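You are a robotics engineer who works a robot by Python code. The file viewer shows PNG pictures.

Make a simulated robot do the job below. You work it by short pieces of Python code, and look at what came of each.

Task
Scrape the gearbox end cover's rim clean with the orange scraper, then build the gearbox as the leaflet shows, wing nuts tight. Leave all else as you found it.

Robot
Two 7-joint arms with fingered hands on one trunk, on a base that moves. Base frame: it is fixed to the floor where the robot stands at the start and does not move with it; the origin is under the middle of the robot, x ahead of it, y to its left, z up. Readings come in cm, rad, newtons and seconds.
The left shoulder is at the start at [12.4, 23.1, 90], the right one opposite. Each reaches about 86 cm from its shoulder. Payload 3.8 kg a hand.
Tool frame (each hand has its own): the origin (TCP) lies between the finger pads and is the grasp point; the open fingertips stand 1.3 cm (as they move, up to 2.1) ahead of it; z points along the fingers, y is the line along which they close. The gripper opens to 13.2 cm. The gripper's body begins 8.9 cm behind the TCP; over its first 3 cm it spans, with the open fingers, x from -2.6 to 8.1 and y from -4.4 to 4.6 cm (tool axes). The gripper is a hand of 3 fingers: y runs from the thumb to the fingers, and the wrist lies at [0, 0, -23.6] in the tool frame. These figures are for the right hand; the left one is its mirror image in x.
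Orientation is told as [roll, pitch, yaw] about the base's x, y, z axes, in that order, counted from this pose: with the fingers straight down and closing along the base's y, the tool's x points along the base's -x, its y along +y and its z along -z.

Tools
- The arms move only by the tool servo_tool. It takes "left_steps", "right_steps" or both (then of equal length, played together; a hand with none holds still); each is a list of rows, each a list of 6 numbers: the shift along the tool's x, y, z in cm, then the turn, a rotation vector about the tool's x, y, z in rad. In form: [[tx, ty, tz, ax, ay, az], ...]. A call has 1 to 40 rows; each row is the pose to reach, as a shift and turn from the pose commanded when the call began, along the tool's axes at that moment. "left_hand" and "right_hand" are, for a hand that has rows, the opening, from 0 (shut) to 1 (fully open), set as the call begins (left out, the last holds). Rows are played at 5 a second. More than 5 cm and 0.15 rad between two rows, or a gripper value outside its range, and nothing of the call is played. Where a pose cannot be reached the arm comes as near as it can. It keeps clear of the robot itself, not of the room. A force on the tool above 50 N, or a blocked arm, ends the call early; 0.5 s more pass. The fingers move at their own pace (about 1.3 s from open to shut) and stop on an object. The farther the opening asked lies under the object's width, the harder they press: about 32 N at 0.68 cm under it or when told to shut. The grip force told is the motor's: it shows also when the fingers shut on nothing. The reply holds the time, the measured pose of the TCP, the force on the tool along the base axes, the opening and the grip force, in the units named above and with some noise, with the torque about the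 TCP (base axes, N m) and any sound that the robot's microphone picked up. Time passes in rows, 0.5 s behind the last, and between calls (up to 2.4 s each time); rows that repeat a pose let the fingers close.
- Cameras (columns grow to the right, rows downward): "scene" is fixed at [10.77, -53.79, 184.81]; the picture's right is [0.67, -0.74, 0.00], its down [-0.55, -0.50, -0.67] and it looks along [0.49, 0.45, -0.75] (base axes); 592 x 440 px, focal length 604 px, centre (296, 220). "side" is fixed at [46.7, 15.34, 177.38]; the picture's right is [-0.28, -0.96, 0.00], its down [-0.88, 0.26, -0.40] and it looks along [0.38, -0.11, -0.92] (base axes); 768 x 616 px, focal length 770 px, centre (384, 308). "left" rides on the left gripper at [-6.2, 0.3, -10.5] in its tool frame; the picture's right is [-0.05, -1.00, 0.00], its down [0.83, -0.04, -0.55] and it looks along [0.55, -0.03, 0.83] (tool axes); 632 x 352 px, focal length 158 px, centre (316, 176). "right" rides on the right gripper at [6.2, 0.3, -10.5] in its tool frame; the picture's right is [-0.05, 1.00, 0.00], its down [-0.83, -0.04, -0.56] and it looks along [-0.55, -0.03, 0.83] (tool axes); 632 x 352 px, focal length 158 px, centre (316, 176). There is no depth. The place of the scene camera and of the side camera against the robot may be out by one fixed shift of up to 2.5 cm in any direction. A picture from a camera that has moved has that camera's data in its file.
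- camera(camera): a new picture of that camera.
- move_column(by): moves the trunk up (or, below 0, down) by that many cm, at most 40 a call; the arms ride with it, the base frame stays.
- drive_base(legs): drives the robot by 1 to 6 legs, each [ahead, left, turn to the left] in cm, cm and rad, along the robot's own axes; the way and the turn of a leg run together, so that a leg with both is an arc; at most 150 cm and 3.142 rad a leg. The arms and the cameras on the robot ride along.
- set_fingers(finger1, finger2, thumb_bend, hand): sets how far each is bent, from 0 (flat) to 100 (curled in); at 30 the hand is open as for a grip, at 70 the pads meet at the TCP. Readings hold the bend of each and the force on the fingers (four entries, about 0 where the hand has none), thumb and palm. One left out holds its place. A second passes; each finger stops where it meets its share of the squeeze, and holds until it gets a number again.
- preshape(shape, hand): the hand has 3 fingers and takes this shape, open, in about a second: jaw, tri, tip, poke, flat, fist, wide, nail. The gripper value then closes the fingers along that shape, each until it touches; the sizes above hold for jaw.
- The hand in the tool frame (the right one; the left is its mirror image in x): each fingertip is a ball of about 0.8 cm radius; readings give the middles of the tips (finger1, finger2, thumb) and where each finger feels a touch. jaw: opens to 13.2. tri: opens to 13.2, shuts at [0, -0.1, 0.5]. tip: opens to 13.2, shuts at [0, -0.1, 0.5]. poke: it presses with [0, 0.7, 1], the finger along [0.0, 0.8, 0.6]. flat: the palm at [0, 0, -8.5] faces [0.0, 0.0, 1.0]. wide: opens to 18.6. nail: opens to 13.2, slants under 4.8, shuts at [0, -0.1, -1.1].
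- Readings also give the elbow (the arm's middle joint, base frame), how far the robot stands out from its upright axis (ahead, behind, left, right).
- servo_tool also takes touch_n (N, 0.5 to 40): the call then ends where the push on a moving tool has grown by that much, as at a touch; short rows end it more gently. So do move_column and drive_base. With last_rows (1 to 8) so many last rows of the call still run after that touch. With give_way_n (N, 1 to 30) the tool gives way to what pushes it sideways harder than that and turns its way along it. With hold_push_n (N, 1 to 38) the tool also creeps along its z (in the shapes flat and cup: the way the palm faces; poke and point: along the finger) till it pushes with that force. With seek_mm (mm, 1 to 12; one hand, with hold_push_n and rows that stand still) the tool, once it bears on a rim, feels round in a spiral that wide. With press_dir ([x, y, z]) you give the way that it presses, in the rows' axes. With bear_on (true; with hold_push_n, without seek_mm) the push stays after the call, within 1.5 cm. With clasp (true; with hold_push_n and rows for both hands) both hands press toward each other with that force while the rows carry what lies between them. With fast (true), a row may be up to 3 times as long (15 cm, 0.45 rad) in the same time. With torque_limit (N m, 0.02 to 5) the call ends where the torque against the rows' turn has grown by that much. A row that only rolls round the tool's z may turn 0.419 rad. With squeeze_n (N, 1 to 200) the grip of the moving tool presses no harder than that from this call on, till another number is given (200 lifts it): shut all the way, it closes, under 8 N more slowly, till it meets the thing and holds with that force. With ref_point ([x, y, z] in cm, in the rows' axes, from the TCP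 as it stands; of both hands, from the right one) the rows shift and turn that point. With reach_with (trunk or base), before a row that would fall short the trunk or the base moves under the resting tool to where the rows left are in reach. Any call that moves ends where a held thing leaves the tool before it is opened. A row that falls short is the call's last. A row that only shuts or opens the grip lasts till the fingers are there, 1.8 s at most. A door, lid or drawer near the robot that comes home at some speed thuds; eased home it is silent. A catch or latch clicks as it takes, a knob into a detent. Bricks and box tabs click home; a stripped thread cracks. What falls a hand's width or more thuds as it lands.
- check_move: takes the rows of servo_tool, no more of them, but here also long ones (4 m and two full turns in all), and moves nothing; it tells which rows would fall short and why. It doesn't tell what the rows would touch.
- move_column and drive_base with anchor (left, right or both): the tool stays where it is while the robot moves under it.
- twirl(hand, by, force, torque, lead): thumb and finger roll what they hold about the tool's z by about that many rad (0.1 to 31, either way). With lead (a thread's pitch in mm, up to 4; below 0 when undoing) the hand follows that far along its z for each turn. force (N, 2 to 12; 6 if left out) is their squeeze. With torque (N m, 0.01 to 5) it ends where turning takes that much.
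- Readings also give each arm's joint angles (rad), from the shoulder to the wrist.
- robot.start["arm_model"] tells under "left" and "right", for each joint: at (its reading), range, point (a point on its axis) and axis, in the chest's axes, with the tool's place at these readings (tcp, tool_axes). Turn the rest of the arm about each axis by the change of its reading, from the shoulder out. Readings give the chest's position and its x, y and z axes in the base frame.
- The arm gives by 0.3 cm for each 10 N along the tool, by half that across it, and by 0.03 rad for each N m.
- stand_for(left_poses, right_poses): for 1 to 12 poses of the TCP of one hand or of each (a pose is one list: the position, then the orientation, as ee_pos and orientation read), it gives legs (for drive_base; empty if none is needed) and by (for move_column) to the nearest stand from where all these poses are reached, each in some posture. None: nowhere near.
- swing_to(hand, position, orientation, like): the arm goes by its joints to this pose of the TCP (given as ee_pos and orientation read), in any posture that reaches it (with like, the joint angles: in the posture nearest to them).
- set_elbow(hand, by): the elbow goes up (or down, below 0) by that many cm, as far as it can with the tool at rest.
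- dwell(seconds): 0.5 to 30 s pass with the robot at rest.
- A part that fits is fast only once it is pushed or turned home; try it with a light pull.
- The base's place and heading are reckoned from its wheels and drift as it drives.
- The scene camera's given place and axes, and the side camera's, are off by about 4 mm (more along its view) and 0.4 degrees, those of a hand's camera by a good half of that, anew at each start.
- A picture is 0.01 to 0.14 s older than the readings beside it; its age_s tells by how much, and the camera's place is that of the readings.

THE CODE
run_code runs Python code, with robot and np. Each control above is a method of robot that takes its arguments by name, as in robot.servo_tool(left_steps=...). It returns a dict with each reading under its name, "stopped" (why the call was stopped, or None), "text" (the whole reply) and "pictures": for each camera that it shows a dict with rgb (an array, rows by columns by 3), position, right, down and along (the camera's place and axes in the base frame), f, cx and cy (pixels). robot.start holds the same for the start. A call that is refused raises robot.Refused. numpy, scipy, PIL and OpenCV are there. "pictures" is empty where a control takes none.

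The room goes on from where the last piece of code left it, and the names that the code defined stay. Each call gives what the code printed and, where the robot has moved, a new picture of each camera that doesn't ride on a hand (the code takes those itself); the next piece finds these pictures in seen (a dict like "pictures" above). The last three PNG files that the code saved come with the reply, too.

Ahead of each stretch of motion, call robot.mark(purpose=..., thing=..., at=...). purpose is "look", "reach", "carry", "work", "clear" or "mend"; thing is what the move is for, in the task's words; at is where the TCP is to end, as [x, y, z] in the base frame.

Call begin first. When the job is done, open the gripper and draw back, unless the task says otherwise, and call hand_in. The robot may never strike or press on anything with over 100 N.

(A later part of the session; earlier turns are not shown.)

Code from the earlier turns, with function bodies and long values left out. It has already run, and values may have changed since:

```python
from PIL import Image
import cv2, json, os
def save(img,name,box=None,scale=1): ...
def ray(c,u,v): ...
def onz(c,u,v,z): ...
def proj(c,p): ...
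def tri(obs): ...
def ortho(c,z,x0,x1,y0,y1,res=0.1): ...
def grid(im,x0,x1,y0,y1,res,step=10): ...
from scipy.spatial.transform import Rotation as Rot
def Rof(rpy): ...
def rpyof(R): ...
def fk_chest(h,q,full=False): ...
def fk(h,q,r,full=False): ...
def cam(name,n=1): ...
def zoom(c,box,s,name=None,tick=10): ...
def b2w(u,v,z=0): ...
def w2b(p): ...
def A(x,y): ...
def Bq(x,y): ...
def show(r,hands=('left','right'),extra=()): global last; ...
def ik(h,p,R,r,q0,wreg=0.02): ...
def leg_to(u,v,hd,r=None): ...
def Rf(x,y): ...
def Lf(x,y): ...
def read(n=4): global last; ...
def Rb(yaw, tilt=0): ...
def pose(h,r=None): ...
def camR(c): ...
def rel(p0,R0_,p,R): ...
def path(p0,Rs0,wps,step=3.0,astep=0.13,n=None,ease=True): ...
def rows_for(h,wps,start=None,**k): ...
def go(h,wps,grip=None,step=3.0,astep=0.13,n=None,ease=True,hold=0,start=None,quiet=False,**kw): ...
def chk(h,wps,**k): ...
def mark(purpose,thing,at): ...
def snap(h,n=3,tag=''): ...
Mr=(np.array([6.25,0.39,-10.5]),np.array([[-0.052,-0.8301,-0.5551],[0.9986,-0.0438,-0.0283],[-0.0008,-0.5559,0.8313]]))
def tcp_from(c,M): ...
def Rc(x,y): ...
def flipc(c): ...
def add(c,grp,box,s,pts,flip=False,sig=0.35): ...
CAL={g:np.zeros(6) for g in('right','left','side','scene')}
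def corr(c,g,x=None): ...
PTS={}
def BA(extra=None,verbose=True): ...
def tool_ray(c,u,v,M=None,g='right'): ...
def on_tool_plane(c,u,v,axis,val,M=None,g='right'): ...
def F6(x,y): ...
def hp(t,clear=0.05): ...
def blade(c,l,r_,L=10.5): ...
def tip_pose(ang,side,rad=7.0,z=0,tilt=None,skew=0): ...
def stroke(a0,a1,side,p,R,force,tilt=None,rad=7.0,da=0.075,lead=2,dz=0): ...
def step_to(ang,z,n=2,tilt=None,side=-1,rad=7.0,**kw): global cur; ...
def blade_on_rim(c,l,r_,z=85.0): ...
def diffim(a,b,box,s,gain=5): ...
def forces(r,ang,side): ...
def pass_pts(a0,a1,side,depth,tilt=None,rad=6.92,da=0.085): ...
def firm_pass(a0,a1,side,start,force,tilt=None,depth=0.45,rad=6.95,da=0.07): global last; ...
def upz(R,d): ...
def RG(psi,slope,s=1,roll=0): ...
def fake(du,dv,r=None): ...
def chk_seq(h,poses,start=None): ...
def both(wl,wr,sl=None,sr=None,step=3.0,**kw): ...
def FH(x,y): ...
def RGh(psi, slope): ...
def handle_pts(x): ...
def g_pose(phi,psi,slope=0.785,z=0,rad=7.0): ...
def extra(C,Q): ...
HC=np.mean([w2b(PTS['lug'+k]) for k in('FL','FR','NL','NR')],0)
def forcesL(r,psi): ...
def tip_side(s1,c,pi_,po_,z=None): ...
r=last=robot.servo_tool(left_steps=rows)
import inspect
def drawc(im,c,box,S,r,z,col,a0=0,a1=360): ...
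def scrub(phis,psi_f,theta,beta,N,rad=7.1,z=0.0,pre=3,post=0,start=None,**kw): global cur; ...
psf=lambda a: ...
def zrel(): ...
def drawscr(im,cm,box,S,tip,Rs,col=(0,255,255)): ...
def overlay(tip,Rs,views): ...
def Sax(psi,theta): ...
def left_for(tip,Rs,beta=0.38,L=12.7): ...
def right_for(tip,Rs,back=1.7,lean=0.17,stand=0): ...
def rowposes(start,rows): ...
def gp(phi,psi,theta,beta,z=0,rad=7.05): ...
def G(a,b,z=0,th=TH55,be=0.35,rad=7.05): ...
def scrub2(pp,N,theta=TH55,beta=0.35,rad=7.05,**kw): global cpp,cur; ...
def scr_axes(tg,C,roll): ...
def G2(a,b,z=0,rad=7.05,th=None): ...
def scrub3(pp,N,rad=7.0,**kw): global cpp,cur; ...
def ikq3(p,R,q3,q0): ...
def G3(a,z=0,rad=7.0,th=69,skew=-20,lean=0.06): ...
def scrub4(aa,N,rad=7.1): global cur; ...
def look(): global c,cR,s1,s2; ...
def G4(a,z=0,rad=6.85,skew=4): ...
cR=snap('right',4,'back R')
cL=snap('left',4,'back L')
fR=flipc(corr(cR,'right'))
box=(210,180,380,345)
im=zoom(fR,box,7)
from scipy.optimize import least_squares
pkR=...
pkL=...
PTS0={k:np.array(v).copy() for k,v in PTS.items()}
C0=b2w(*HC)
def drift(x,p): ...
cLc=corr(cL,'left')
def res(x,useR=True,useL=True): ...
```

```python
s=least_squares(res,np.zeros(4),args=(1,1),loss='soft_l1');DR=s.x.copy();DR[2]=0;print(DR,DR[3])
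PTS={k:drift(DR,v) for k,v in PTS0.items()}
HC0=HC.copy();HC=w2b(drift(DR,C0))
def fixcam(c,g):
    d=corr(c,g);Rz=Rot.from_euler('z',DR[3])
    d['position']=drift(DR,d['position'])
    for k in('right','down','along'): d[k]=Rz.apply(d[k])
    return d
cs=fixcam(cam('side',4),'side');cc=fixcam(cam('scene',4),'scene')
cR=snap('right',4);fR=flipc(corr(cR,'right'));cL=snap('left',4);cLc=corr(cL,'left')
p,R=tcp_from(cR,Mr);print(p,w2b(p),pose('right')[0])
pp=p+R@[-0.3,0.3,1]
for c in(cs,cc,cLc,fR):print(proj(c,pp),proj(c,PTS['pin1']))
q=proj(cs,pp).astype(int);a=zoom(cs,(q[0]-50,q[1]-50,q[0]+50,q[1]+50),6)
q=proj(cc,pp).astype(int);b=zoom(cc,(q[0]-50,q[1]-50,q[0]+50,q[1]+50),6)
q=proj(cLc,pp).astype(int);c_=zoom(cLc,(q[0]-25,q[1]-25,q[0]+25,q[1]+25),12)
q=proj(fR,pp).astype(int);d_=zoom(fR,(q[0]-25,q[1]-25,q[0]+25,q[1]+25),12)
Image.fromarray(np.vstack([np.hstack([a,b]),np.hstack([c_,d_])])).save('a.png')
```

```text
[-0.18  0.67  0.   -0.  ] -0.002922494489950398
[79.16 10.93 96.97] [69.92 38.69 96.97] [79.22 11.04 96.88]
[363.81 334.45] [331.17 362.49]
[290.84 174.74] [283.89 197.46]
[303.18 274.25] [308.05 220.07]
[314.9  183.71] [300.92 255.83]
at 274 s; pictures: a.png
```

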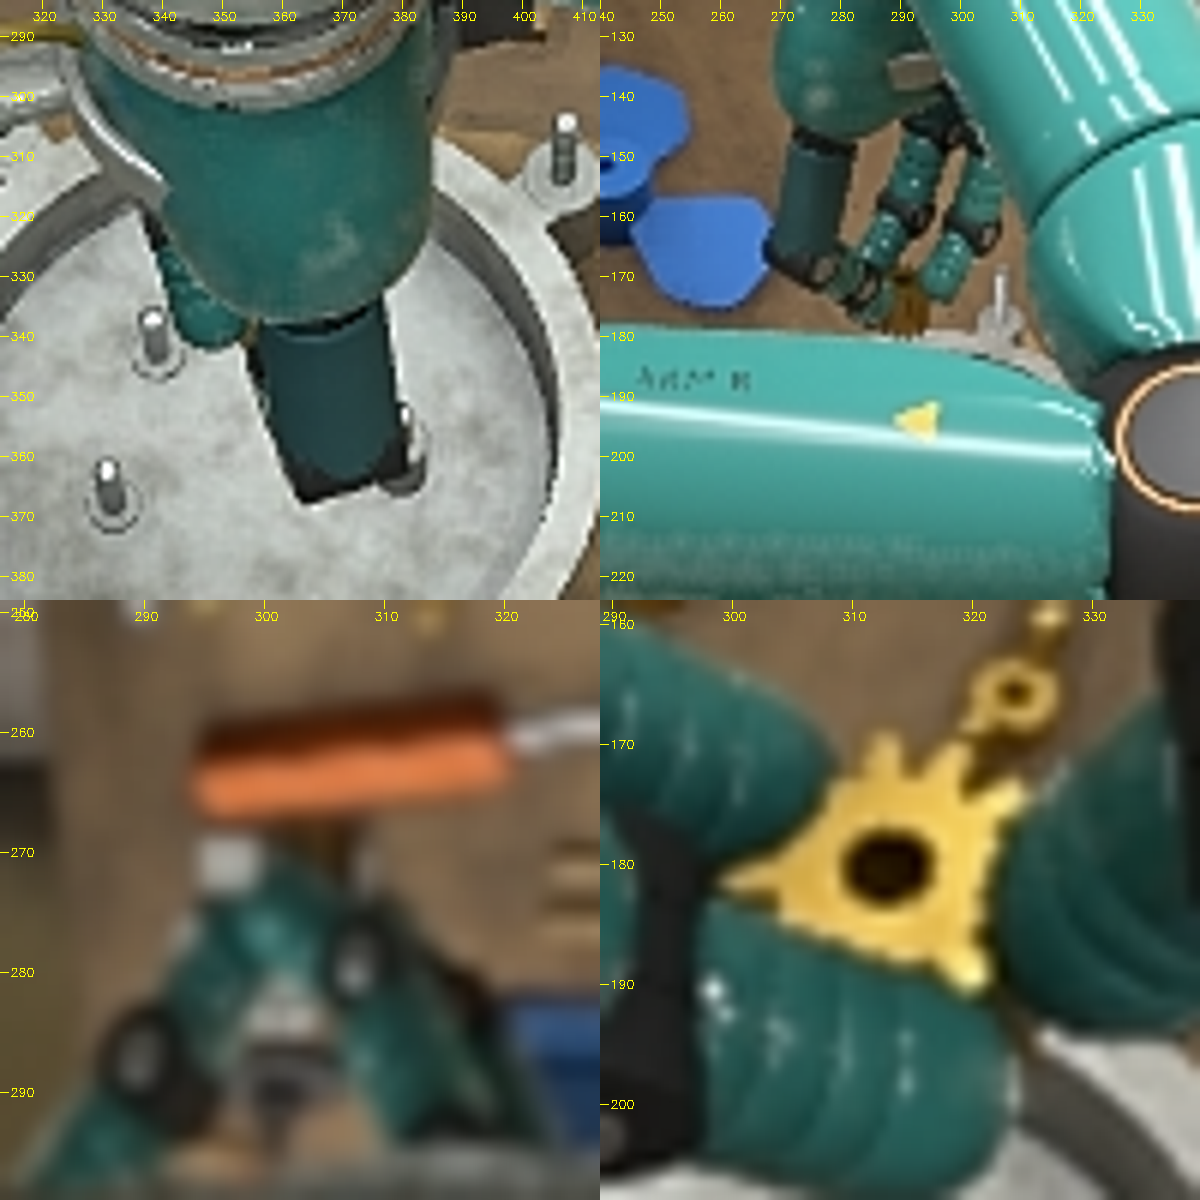

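```python
o,d=ray(fR,312.8,180.3);ot=R.T@(o-p);dt=R.T@d;print(ot,dt)
for z in(-0.2,0.1,0.4): print(z,ot+dt*(z-ot[2])/dt[2])
print(last['right_fingertips'])
P_,e=tri([(fR,312.8,180.3),(cc,291.2,170.2)]);print(R.T@(P_-p),e)
print(w2b(PTS['pin1']),w2b(PTS['sh1']))
for yaw in(-68,):
    Rp=Rb(np.radians(yaw));t=PTS['pin1']-Rp@[-0.3,0.3,2.0]
    chk_seq('right',[(t+[0,0,1.5],Rp),(t-[0,0,2.2],Rp)])
    for n,tp in dict(f1=(1.21,0.19,0.43),f2=(-1.18,1.26,0.44),th=(0,-1.05,0.24)).items():
        w=t-[0,0,2.1]+Rp@tp;print(n,w2b(w),np.linalg.norm((w2b(w)-HC)[:2]),[round(np.linalg.norm((w-PTS[k])),2) for k in('pin2','pin3','pin4')])
```

```text
[  6.37   0.62 -10.1 ] [-0.53 -0.01  0.85]
-0.2 [ 0.12  0.47 -0.2 ]
0.1 [-0.07  0.47  0.1 ]
0.4 [-0.26  0.46  0.4 ]
[[1.23, 0.44, 0.39], [-1.18, 1.26, 0.44], [0.0, -1.05, 0.24]]
[-0.09  0.54  0.03] [array([-0.9, -0.6]), array([-0.4,  0.2])]
[70.75 42.87 84.72] [70.77 42.86 82.62]
every row is in reach
right fingertips at the last pose, as now bent (base frame): [[81.5, 15.9, 84.2], [82.4, 13.5, 84.1], [80.0, 14.7, 84.3]]
f1 [70.08 44.23 84.19] 4.69202807412797 [np.float64(4.68), np.float64(7.5), np.float64(7.85)]
f2 [71.97 42.42 84.18] 2.424009744334509 [np.float64(2.39), np.float64(4.95), np.float64(5.84)]
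th [69.38 42.64 84.38] 3.7933856872983047 [np.float64(4.95), np.float64(6.95), np.float64(6.57)]
at 274 s; pictures: scene, side
```

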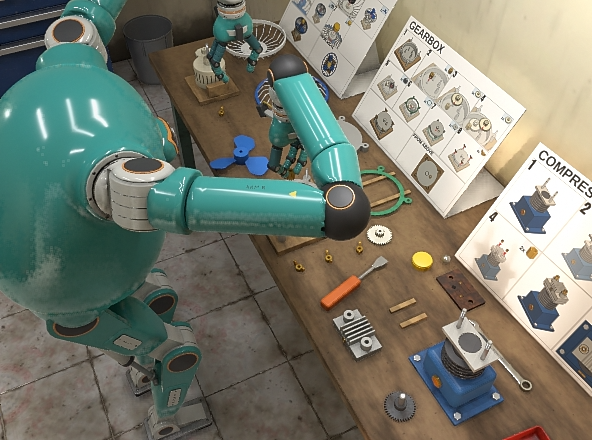

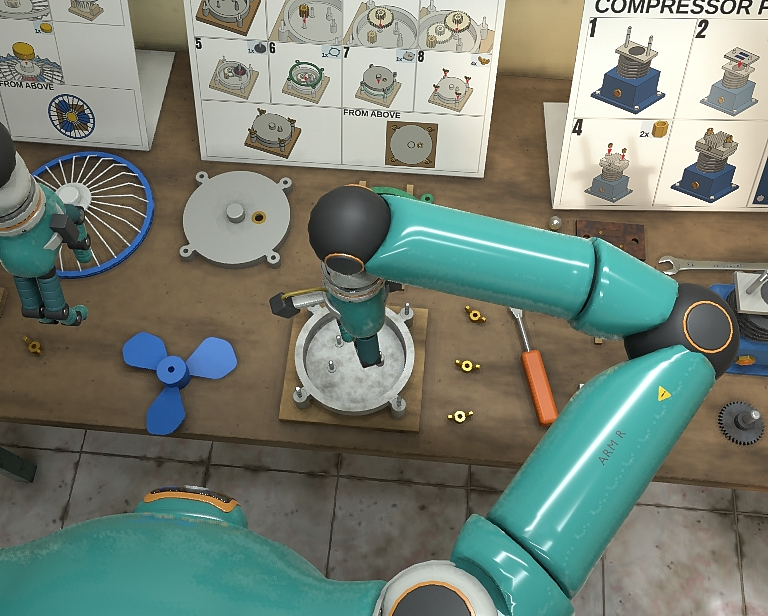

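```python
PIN=np.array([-0.1,0.42,2.0])
Rp=Rb(np.radians(-68));t=PTS['pin1']-Rp@PIN
mark('carry','brass pinion',t-[0,0,2.1])
r=go('right',[(t+[0,0,3.0],Rp),(t+[0,0,0.7],Rp)],step=2.5)
cR=snap('right',4);fR=flipc(corr(cR,'right'));p,R=tcp_from(cR,Mr)
print('err',w2b(p+R@PIN-PTS['pin1']),Rot.from_matrix(R@Rp.T).as_rotvec())
box=(200,110,420,300);S=5;im=zoom(fR,box,S)
for k in('pin1','pin2','pin3','pin4','sh1','sh2','sh3','sh4','studFL','studNL','studNR','studFR'):
    q=proj(fR,PTS[k]);cv2.circle(im,(int((q[0]-box[0])*S),int((q[1]-box[1])*S)),3,(255,0,0),1)
Image.fromarray(im).save('a.png')
Image.fromarray(cL['rgb']).resize((1264,704),Image.BICUBIC).save('b.png')
```

```text
t 275.9 stopped: None
right pos [80.98 14.54 87.65] rpy [ 0.     0.001 -1.551] F [0.3, 0.0, -0.8] T [0.01, 0.04, 0.01] open 0.62 grip 12.2 q [ 1.57  0.92 -1.1   2.15  1.48 -1.65  1.17]
  | right_bend: [72.0, 67.0, 68.0]
  | right_finger forces: [2.2, 11.1, 0.0, 0.0, 9.9, 0.1]
  | right_fingertips: [[1.23, 0.44, 0.39], [-1.18, 1.26, 0.44], [0.0, -1.05, 0.24]]
  | right joints allow a turn about the tool's z of: [1.745, -4.189]
  bench [70.32 42.71 87.65] rows 7
err [ 0.04 -0.14  0.83] [0. 0. 0.]
at 276 s; pictures: scene, side, a.png, b.png
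```

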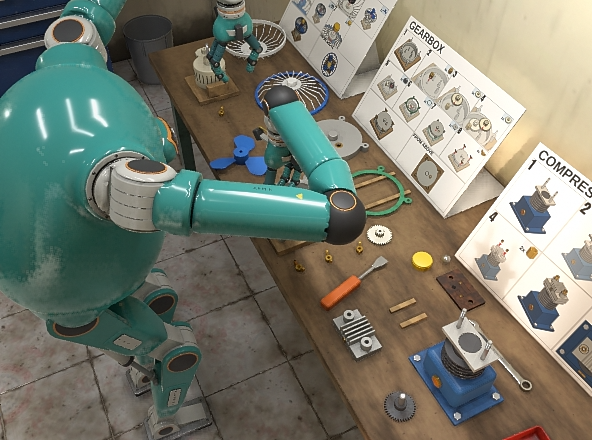

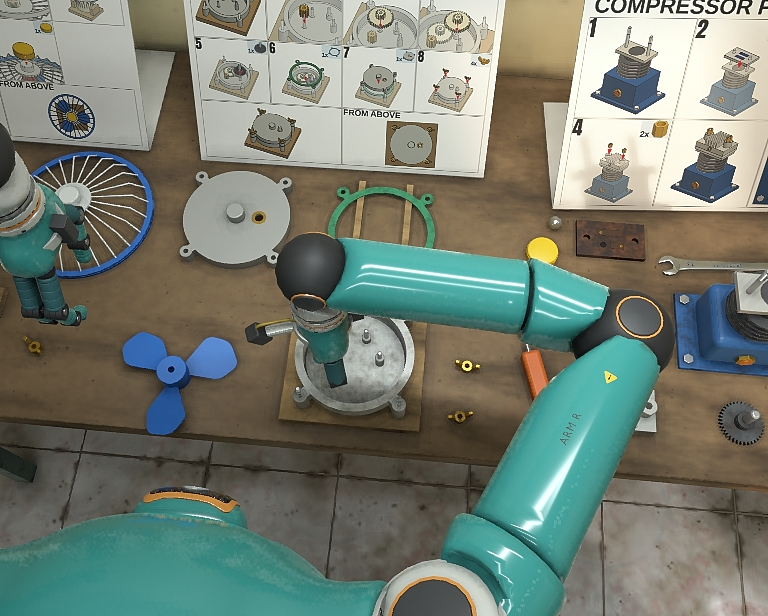

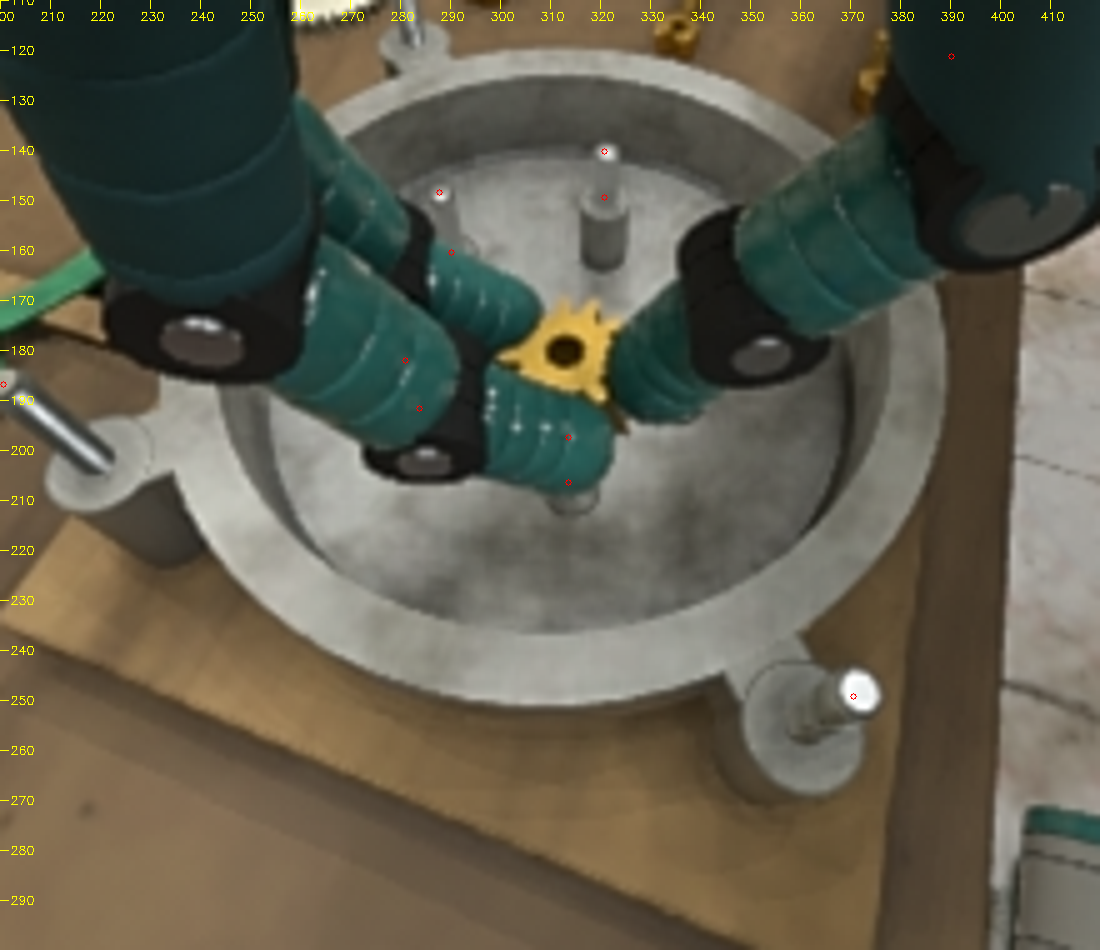

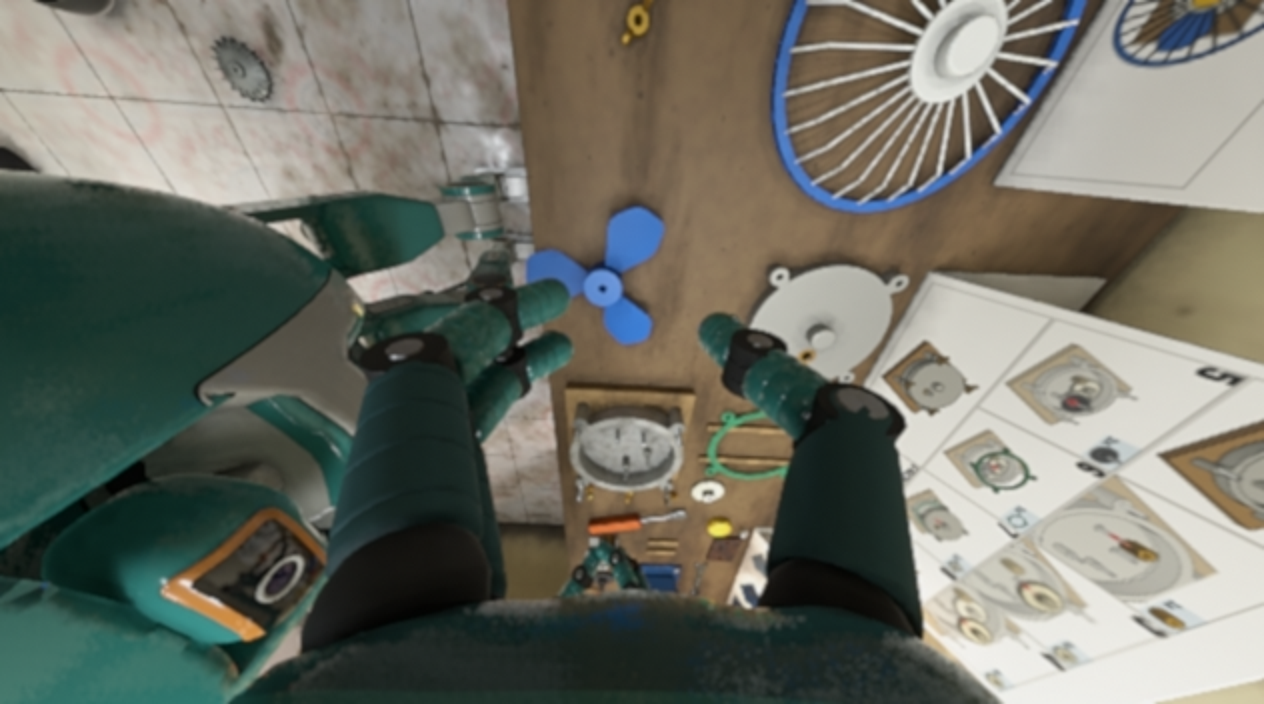

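```python
e=PTS['pin1']-(p+R@PIN);ex=np.array([e[0],e[1],0])
st=(p,R)
r=go('right',[(p+ex+[0,0,-0.5],R),(p+ex+[0,0,-3.2],R)],step=0.4,start=st,touch_n=3,ease=False)
cR=snap('right',3);fR=flipc(corr(cR,'right'));p,R=tcp_from(cR,Mr)
print('err',w2b(p+R@PIN-PTS['pin1']))
zoom(fR,(250,130,390,260),7,'a.png')
```

```text
t 278.2 stopped: stopped in row 9 (right hand): the force on the tool changed by as much as was asked; the commanded pose now lies on the row's line, as far along as the tool got
right pos [81.02 14.64 85.02] rpy [ 0.002  0.003 -1.551] F [2.8, 2.3, -1.5] T [0.01, -0.03, 0.02] open 0.62 grip 18.5 q [ 1.53  0.91 -1.14  2.15  1.41 -1.62  1.17]
  | right_bend: [72.0, 67.0, 68.0]
  | right_finger forces: [2.9, 16.1, 0.0, 0.1, 13.7, 0.1]
  | right_fingertips: [[1.24, 0.29, 0.4], [-1.2, 1.45, 0.5], [0.0, -1.05, 0.24]]
  | right joints allow a turn about the tool's z of: [1.92, -4.189]
  | stopped in row 9 (right hand): the force on the tool changed by as much as was asked; the commanded pose now lies on the row's line, as far along as the tool got
  bench [70.32 42.82 85.02] rows 9
err [-0.13  0.09 -1.62]
at 278 s; pictures: scene, side, a.png
```

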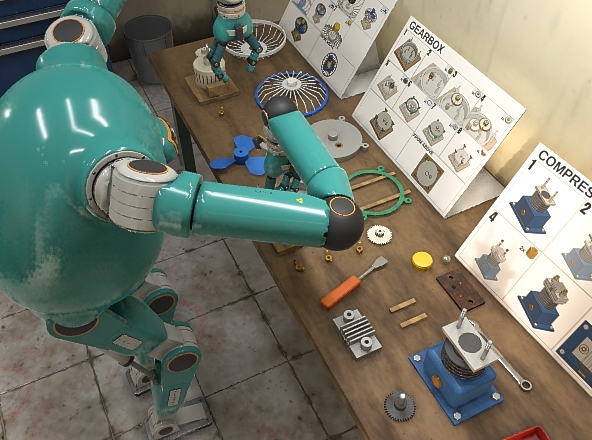

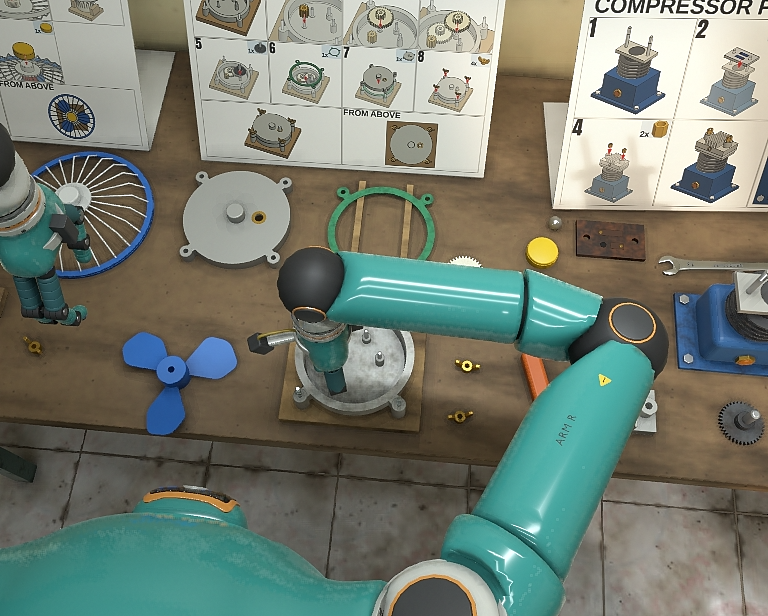

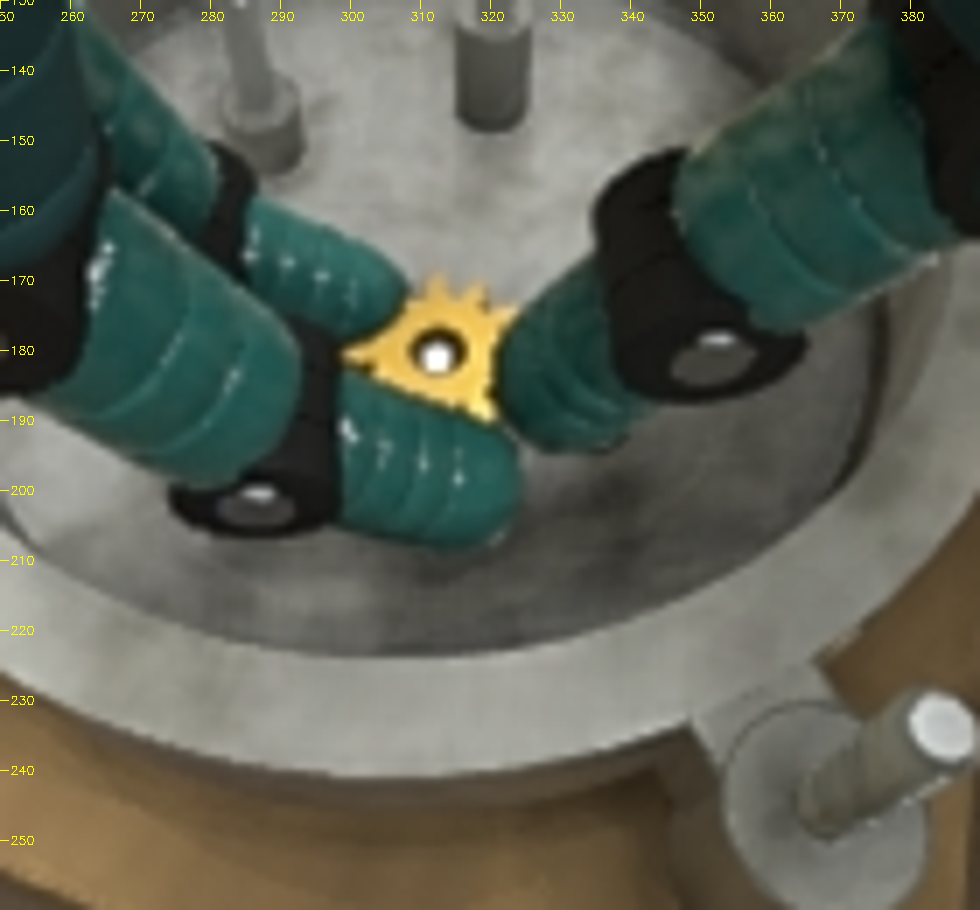

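```python
mark('work','brass pinion',p+[0.06,0.05,-0.55])
r=go('right',[(p+[0.06,0.05,-0.1],R),(p+[0.06,0.05,-0.8],R)],step=0.2,start=(p,R),touch_n=4,ease=False)
cR=snap('right',3);fR=flipc(corr(cR,'right'));p,R=tcp_from(cR,Mr)
print('err',w2b(p+R@PIN-PTS['pin1']))
zoom(fR,(250,130,390,260),7,'a.png')
```

```text
t 279.8 stopped: stopped in row 5 (right hand): the force on the tool changed by as much as was asked; the commanded pose now lies on the row's line, as far along as the tool got
right pos [81.09 14.73 84.68] rpy [ 0.     0.001 -1.551] F [0.3, 0.4, 0.9] T [-0.06, -0.02, 0.0] open 0.7 grip 17.9 q [ 1.52  0.9  -1.14  2.14  1.41 -1.62  1.16]
  | right_bend: [72.0, 68.0, 67.0]
  | right_finger forces: [2.3, 14.9, 0.0, 0.0, 14.2, 0.2]
  | right_fingertips: [[1.24, 0.29, 0.4], [-1.21, 1.32, 0.43], [0.02, -1.23, 0.32]]
  | right joints allow a turn about the tool's z of: [1.92, -4.189]
  | stopped in row 5 (right hand): the force on the tool changed by as much as was asked; the commanded pose now lies on the row's line, as far along as the tool got
  bench [70.35 42.93 84.68] rows 5
err [-0.16  0.13 -1.92]
at 280 s; pictures: scene, side, a.png
```

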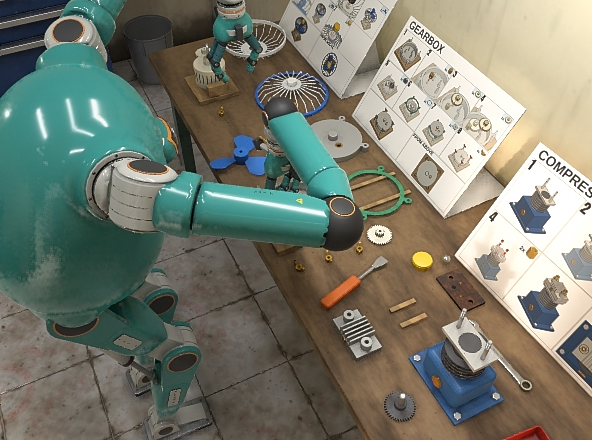

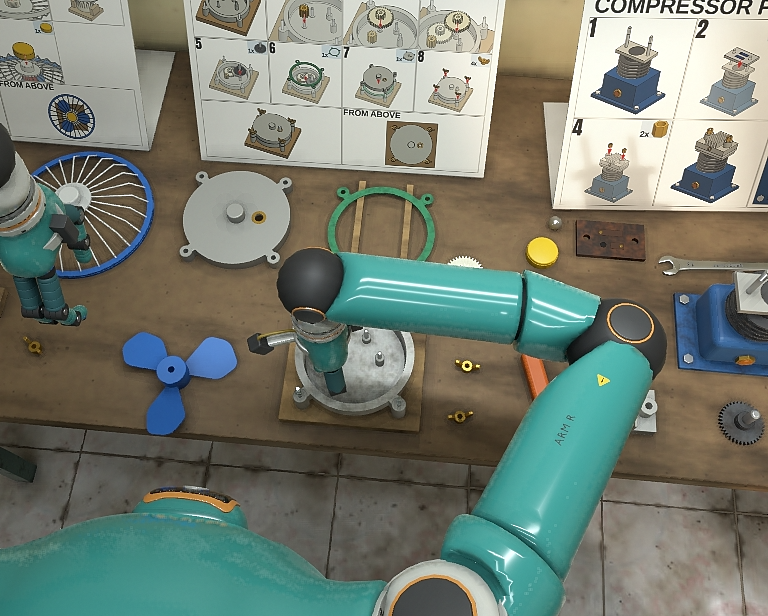

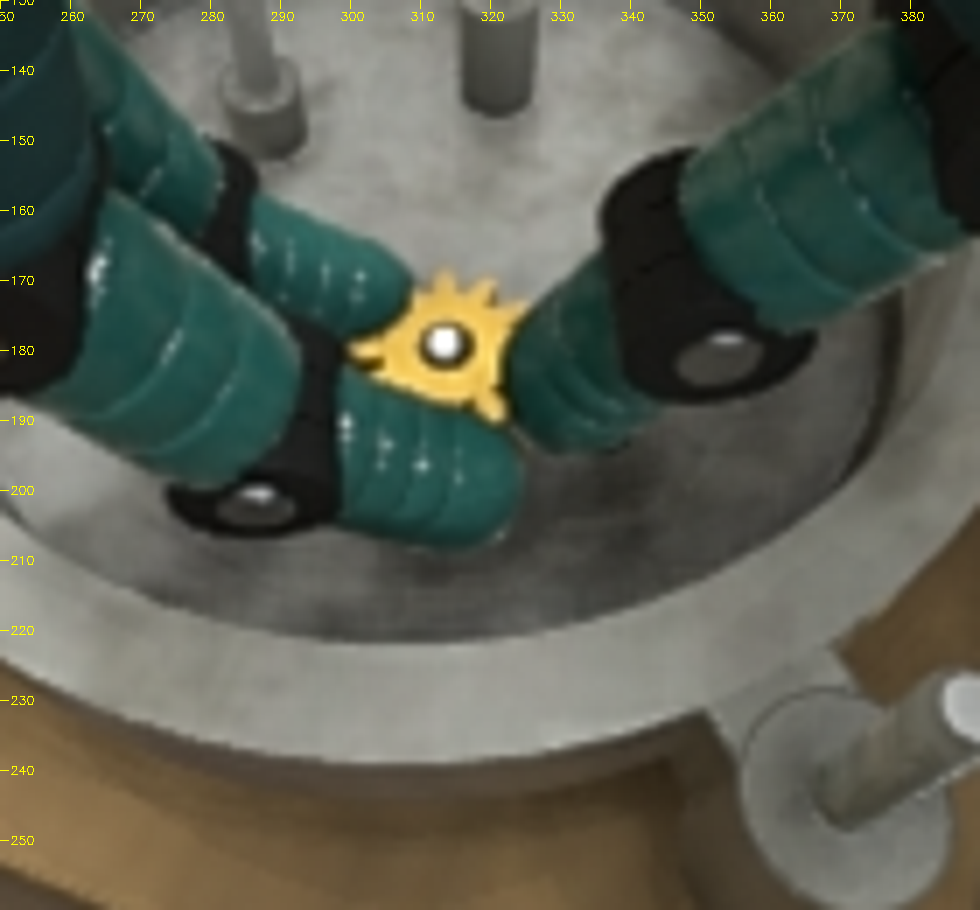

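```python
mark('clear','brass pinion',p+[0,0,5])
r=robot.servo_tool(right_steps=[[0,0,0,0,0,0]]*2+[[0,0,-0.5,0,0,0],[0,0,-2,0,0,0],[0,0,-4.5,0,0,0]],right_hand=0.19);show(r,('right',))
cR1=snap('right',3);fR1=flipc(corr(cR1,'right'))
Ra=Rb(np.radians(0));GP=np.array([0,0.35,0.1])
t=PTS['gearW']-Ra@GP
mark('reach','white gear',t)
p,R=pose('right')
r=go('right',[(p+[0,0,2.5]+(t-p)*[0.2,0.2,0],Rb(np.radians(-55))),(t+[0,0,9]+(p-t)*[0.15,0.15,0],Rb(np.radians(-8))),(t+[0,0,3.5],Ra)],step=3,astep=0.14)
cR=snap('right',4);fR=flipc(corr(cR,'right'));p,R=tcp_from(cR,Mr)
print(proj(fR,PTS['gearW']))
zoom(fR1,(230,130,410,290),6,'a.png')
zoom(fR,(250,150,390,280),8,'b.png')
```

```text
t 282.0 stopped: None
right pos [80.95 14.89 89.28] rpy [ 0.002  0.003 -1.551] F [0.7, 0.2, 0.3] T [0.02, 0.01, 0.01] open 2.51 grip 0.0 q [ 1.59  0.92 -1.07  2.16  1.52 -1.68  1.19]
  | right joints allow a turn about the tool's z of: [1.745, -4.189]
t 284.8 stopped: None
right pos [90.02 -7.38 85.4 ] rpy [-0.005  0.    -0.378] F [1.3, 0.1, -0.4] T [-0.01, 0.0, 0.02] open 2.51 grip 0.1 q [ 1.48  1.13 -1.05  1.57  1.48 -1.56 -0.8 ]
  | right_bend: [62.0, 62.0, 63.0]
  | right_finger forces: [0.0, 0.0, 0.1, 0.1, 0.1, 0.0]
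  | right_fingertips: [[1.2, 1.98, 0.55], [-1.15, 2.16, 0.48], [-0.04, -2.27, 0.38]]
  | right joints allow a turn about the tool's z of: [3.84, -2.094]
  bench [86.64 25.52 85.4 ] rows 12
[310.7  201.84]
at 285 s; pictures: scene, side, a.png, b.png
```

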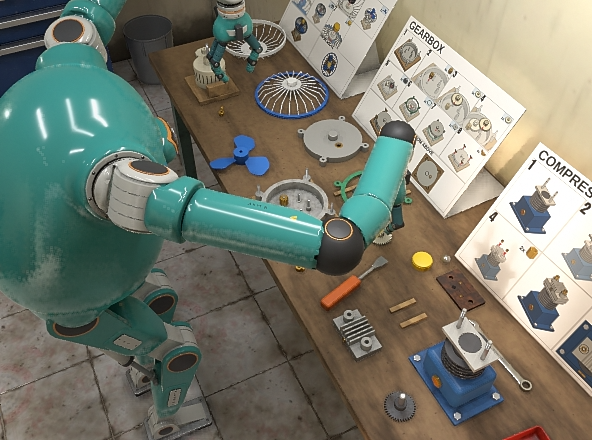

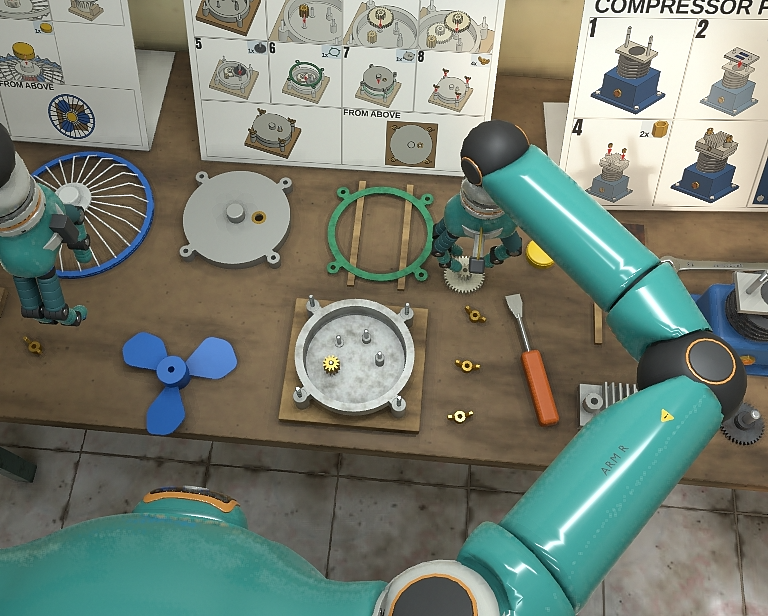

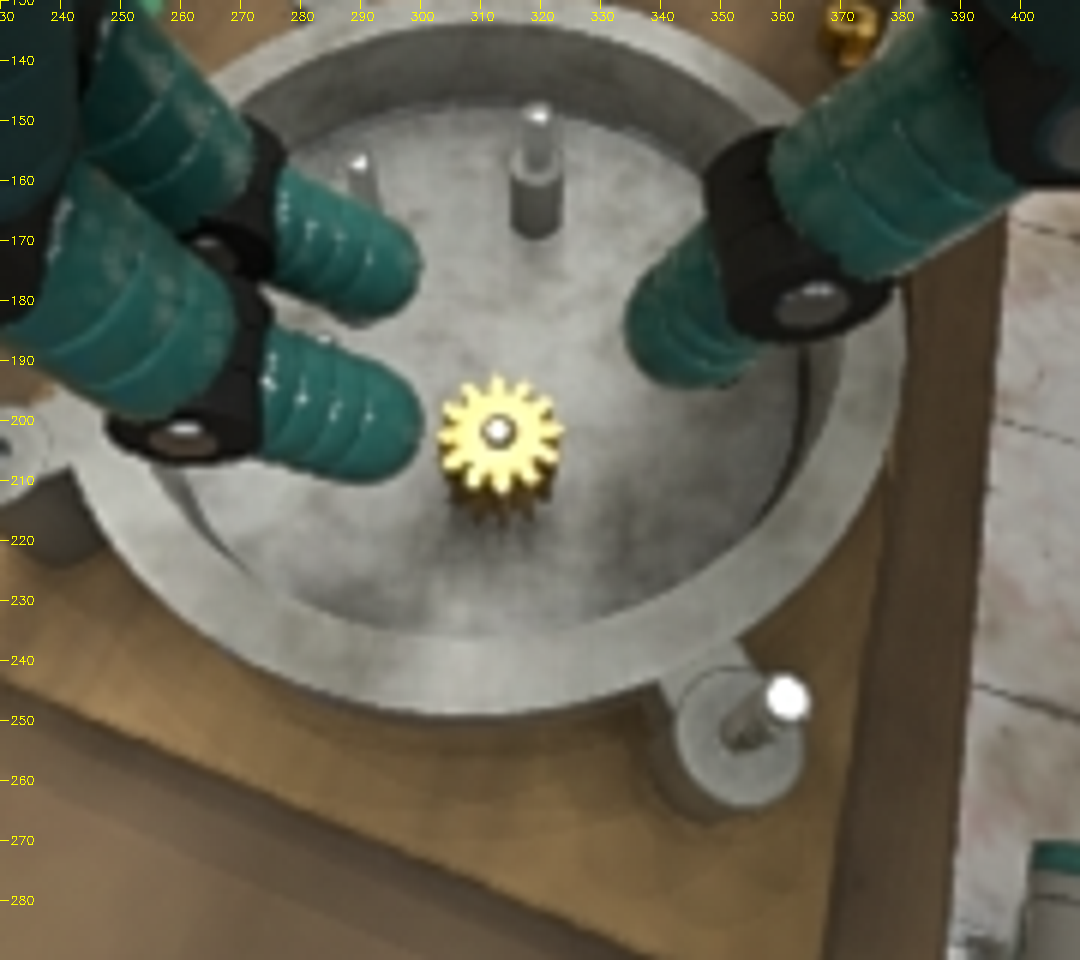

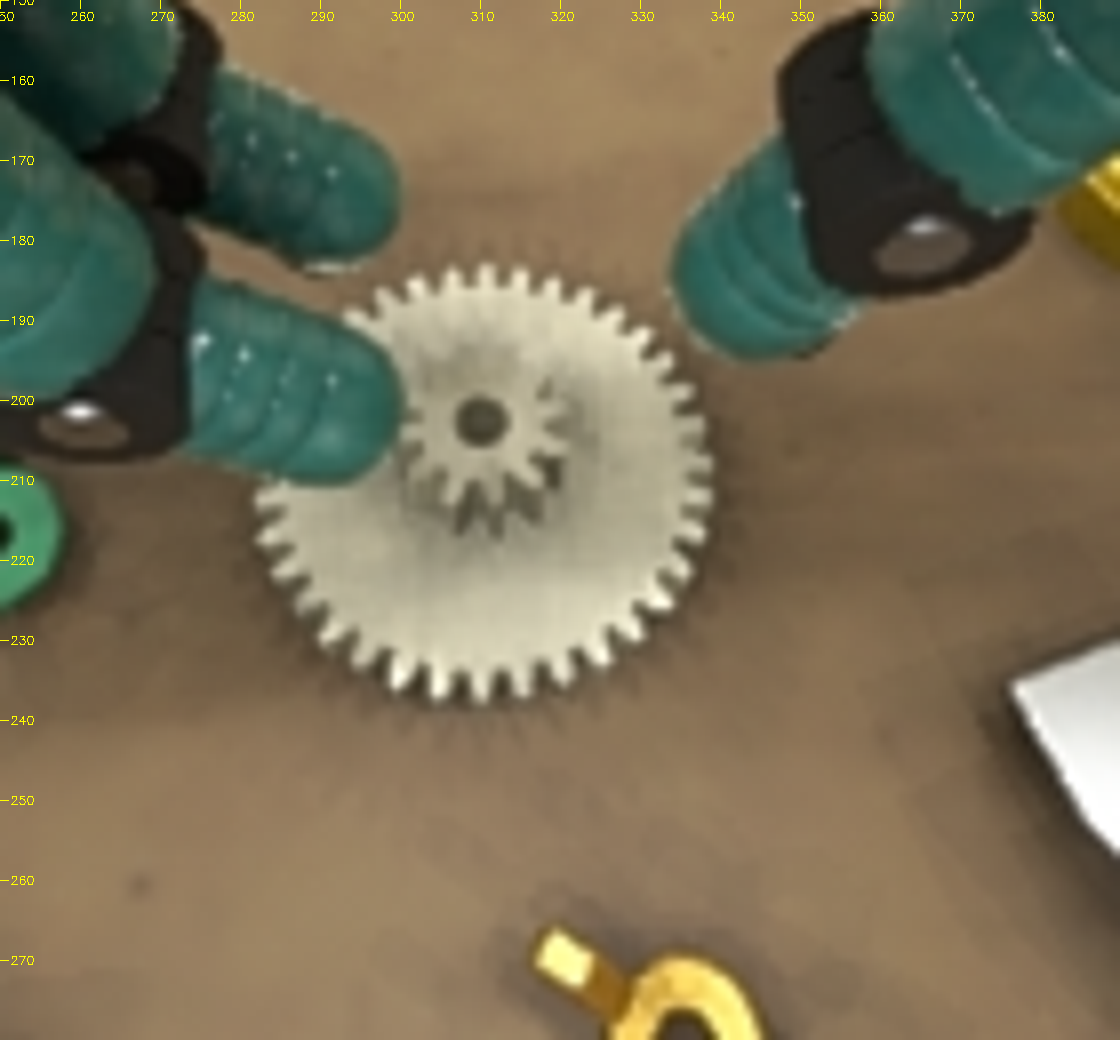

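```python
def fitcirc(c,pts,r,x0):
    f=lambda x:[np.linalg.norm((onz(c,u,v,x[2])-x)[:2])-r for u,v in pts]
    s=least_squares(f,x0);return s.x,np.round(s.fun,2)
x,e=fitcirc(fR,[(311,183),(310.2,237.7),(339,212),(282,213),(334,194),(333.5,225.7),(290.3,230.3),(297.4,186.3)],2.85,PTS['gearW']-[0,0,1]);print(w2b(x),e)
g=onz(fR,310.3,202.8,82.06);print(w2b(g),w2b(onz(fR,310.3,202.8,81.9)))
GP=np.array([0.05,0.45,0.1]);Ra=Rb(0)
t=(g+x)/2;t[2]=82.06;t=t-Ra@GP
r=go('right',[(t+[0,0,0.9],Ra),(t+[0,0,-0.6],Ra)],step=0.5,start=(p,R),touch_n=2,ease=False)
cR=snap('right',3);fR=flipc(corr(cR,'right'));p,R=tcp_from(cR,Mr)
print('gear in tool',R.T@(g-p),w2b(p))
zoom(fR,(250,130,390,260),7,'a.png')
```

```text
[86.48 26.25 80.83] [ 0.01  0.02 -0.01 -0.02  0.02 -0.03  0.02 -0.01]
[86.44 26.25 82.06] [86.51 26.25 81.9 ]
t 287.2 stopped: stopped in row 9 (right hand): the force on the tool changed by as much as was asked; the commanded pose now lies on the row's line, as far along as the tool got
right pos [89.92 -6.88 82.15] rpy [ 0.002 -0.004 -0.369] F [-0.1, -0.1, 0.5] T [-0.03, -0.04, 0.02] open 2.52 grip 0.0 q [ 1.42  1.1  -1.06  1.56  1.44 -1.5  -0.8 ]
  | right_bend: [62.0, 62.0, 63.0]
  | right_finger forces: [0.0, 0.0, 0.1, 0.0, 0.4, 0.1]
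  | right_fingertips: [[1.2, 1.98, 0.55], [-1.15, 2.16, 0.48], [-0.06, -2.08, 0.52]]
  | right joints allow a turn about the tool's z of: [3.84, -2.094]
  | stopped in row 9 (right hand): the force on the tool changed by as much as was asked; the commanded pose now lies on the row's line, as far along as the tool got
  bench [86.37 25.95 82.15] rows 9
gear in tool [0.   0.32 0.19] [86.44 25.93 82.25]
at 287 s; pictures: scene, side, a.png
```

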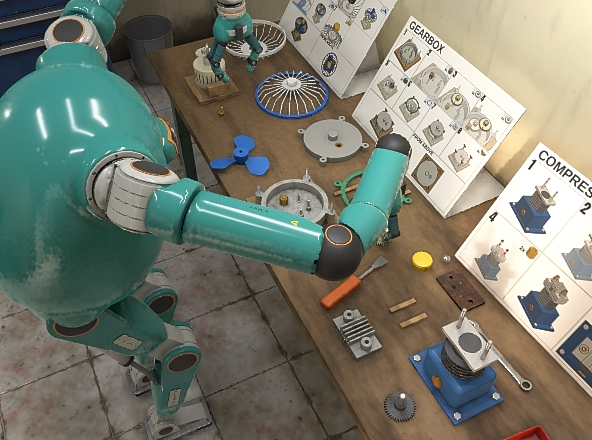

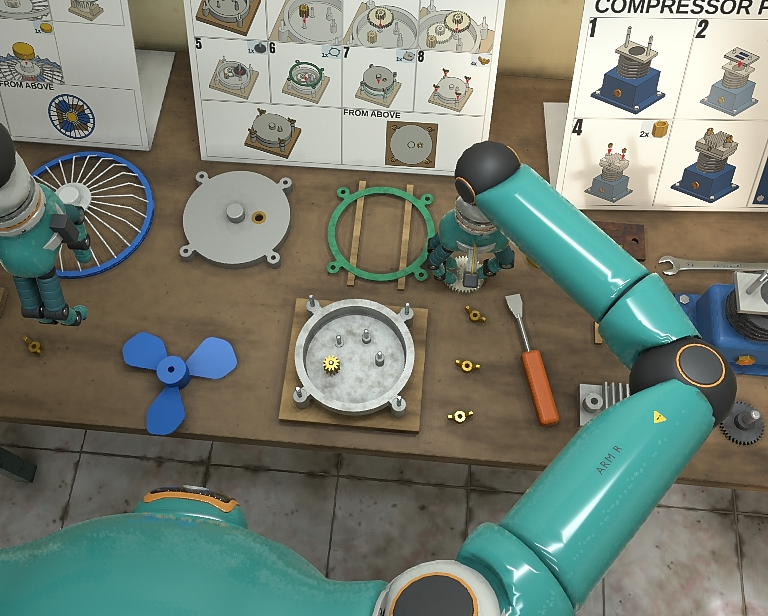

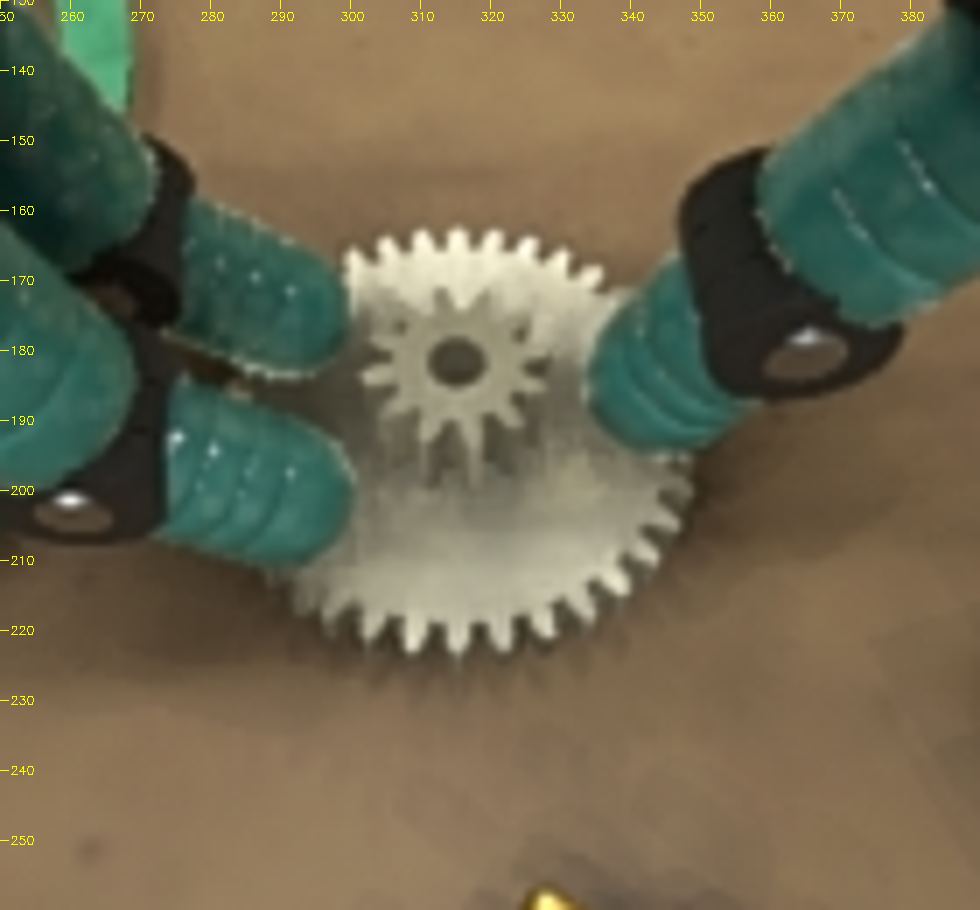

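```python
r=robot.servo_tool(right_steps=[[0,0,0,0,0,0]]*3,right_hand=0,squeeze_n=18);show(r,('right',),extra=('right_fingertips','right_finger forces'))
cR1=snap('right',2);fR1=flipc(corr(cR1,'right'))
GP=np.array([0.0,0.4,1.95]);R2=Rb(np.radians(46));t=PTS['pin2']-R2@GP
mark('carry','white gear',t-[0,0,2])
p,R=pose('right')
r=go('right',[(p+[0,0,1],R),(p+[0,0,5],R)],step=2,ease=False)
cR=snap('right',3);fR=flipc(corr(cR,'right'));p,R=tcp_from(cR,Mr)
Image.fromarray(np.hstack([zoom(fR1,(260,140,370,240),6),zoom(fR,(260,140,370,240),6)])).save('a.png')
```

```text
t 288.7 stopped: None
right pos [89.9  -6.91 82.12] rpy [ 0.002 -0.004 -0.369] F [0.2, -0.1, 0.2] T [0.01, -0.03, 0.03] open 0.55 grip 12.4 q [ 1.42  1.1  -1.06  1.56  1.44 -1.5  -0.8 ]
  | right_finger forces: [1.9, 9.9, 0.0, 0.1, 10.5, 0.1]
  | right_fingertips: [[1.15, 0.22, 0.29], [-1.18, 1.74, 0.56], [0.01, -0.77, 0.31]]
  | right joints allow a turn about the tool's z of: [3.84, -2.094]
t 289.8 stopped: None
right pos [90.06 -6.86 87.2 ] rpy [ 0.003 -0.004 -0.369] F [-0.5, 0.0, -0.4] T [-0.05, -0.05, 0.0] open 0.47 grip 12.3 q [ 1.49  1.13 -1.02  1.58  1.49 -1.59 -0.79]
  | right_bend: [73.0, 64.0, 70.0]
  | right_finger forces: [0.0, 8.8, 0.0, 0.1, 10.1, 0.1]
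  | right_fingertips: [[1.19, 0.15, 0.18], [-1.18, 1.74, 0.56], [-0.03, -0.67, 0.28]]
  | right joints allow a turn about the tool's z of: [3.84, -2.094]
  bench [86.49 26.02 87.2 ] rows 3
at 290 s; pictures: scene, side, a.png
```

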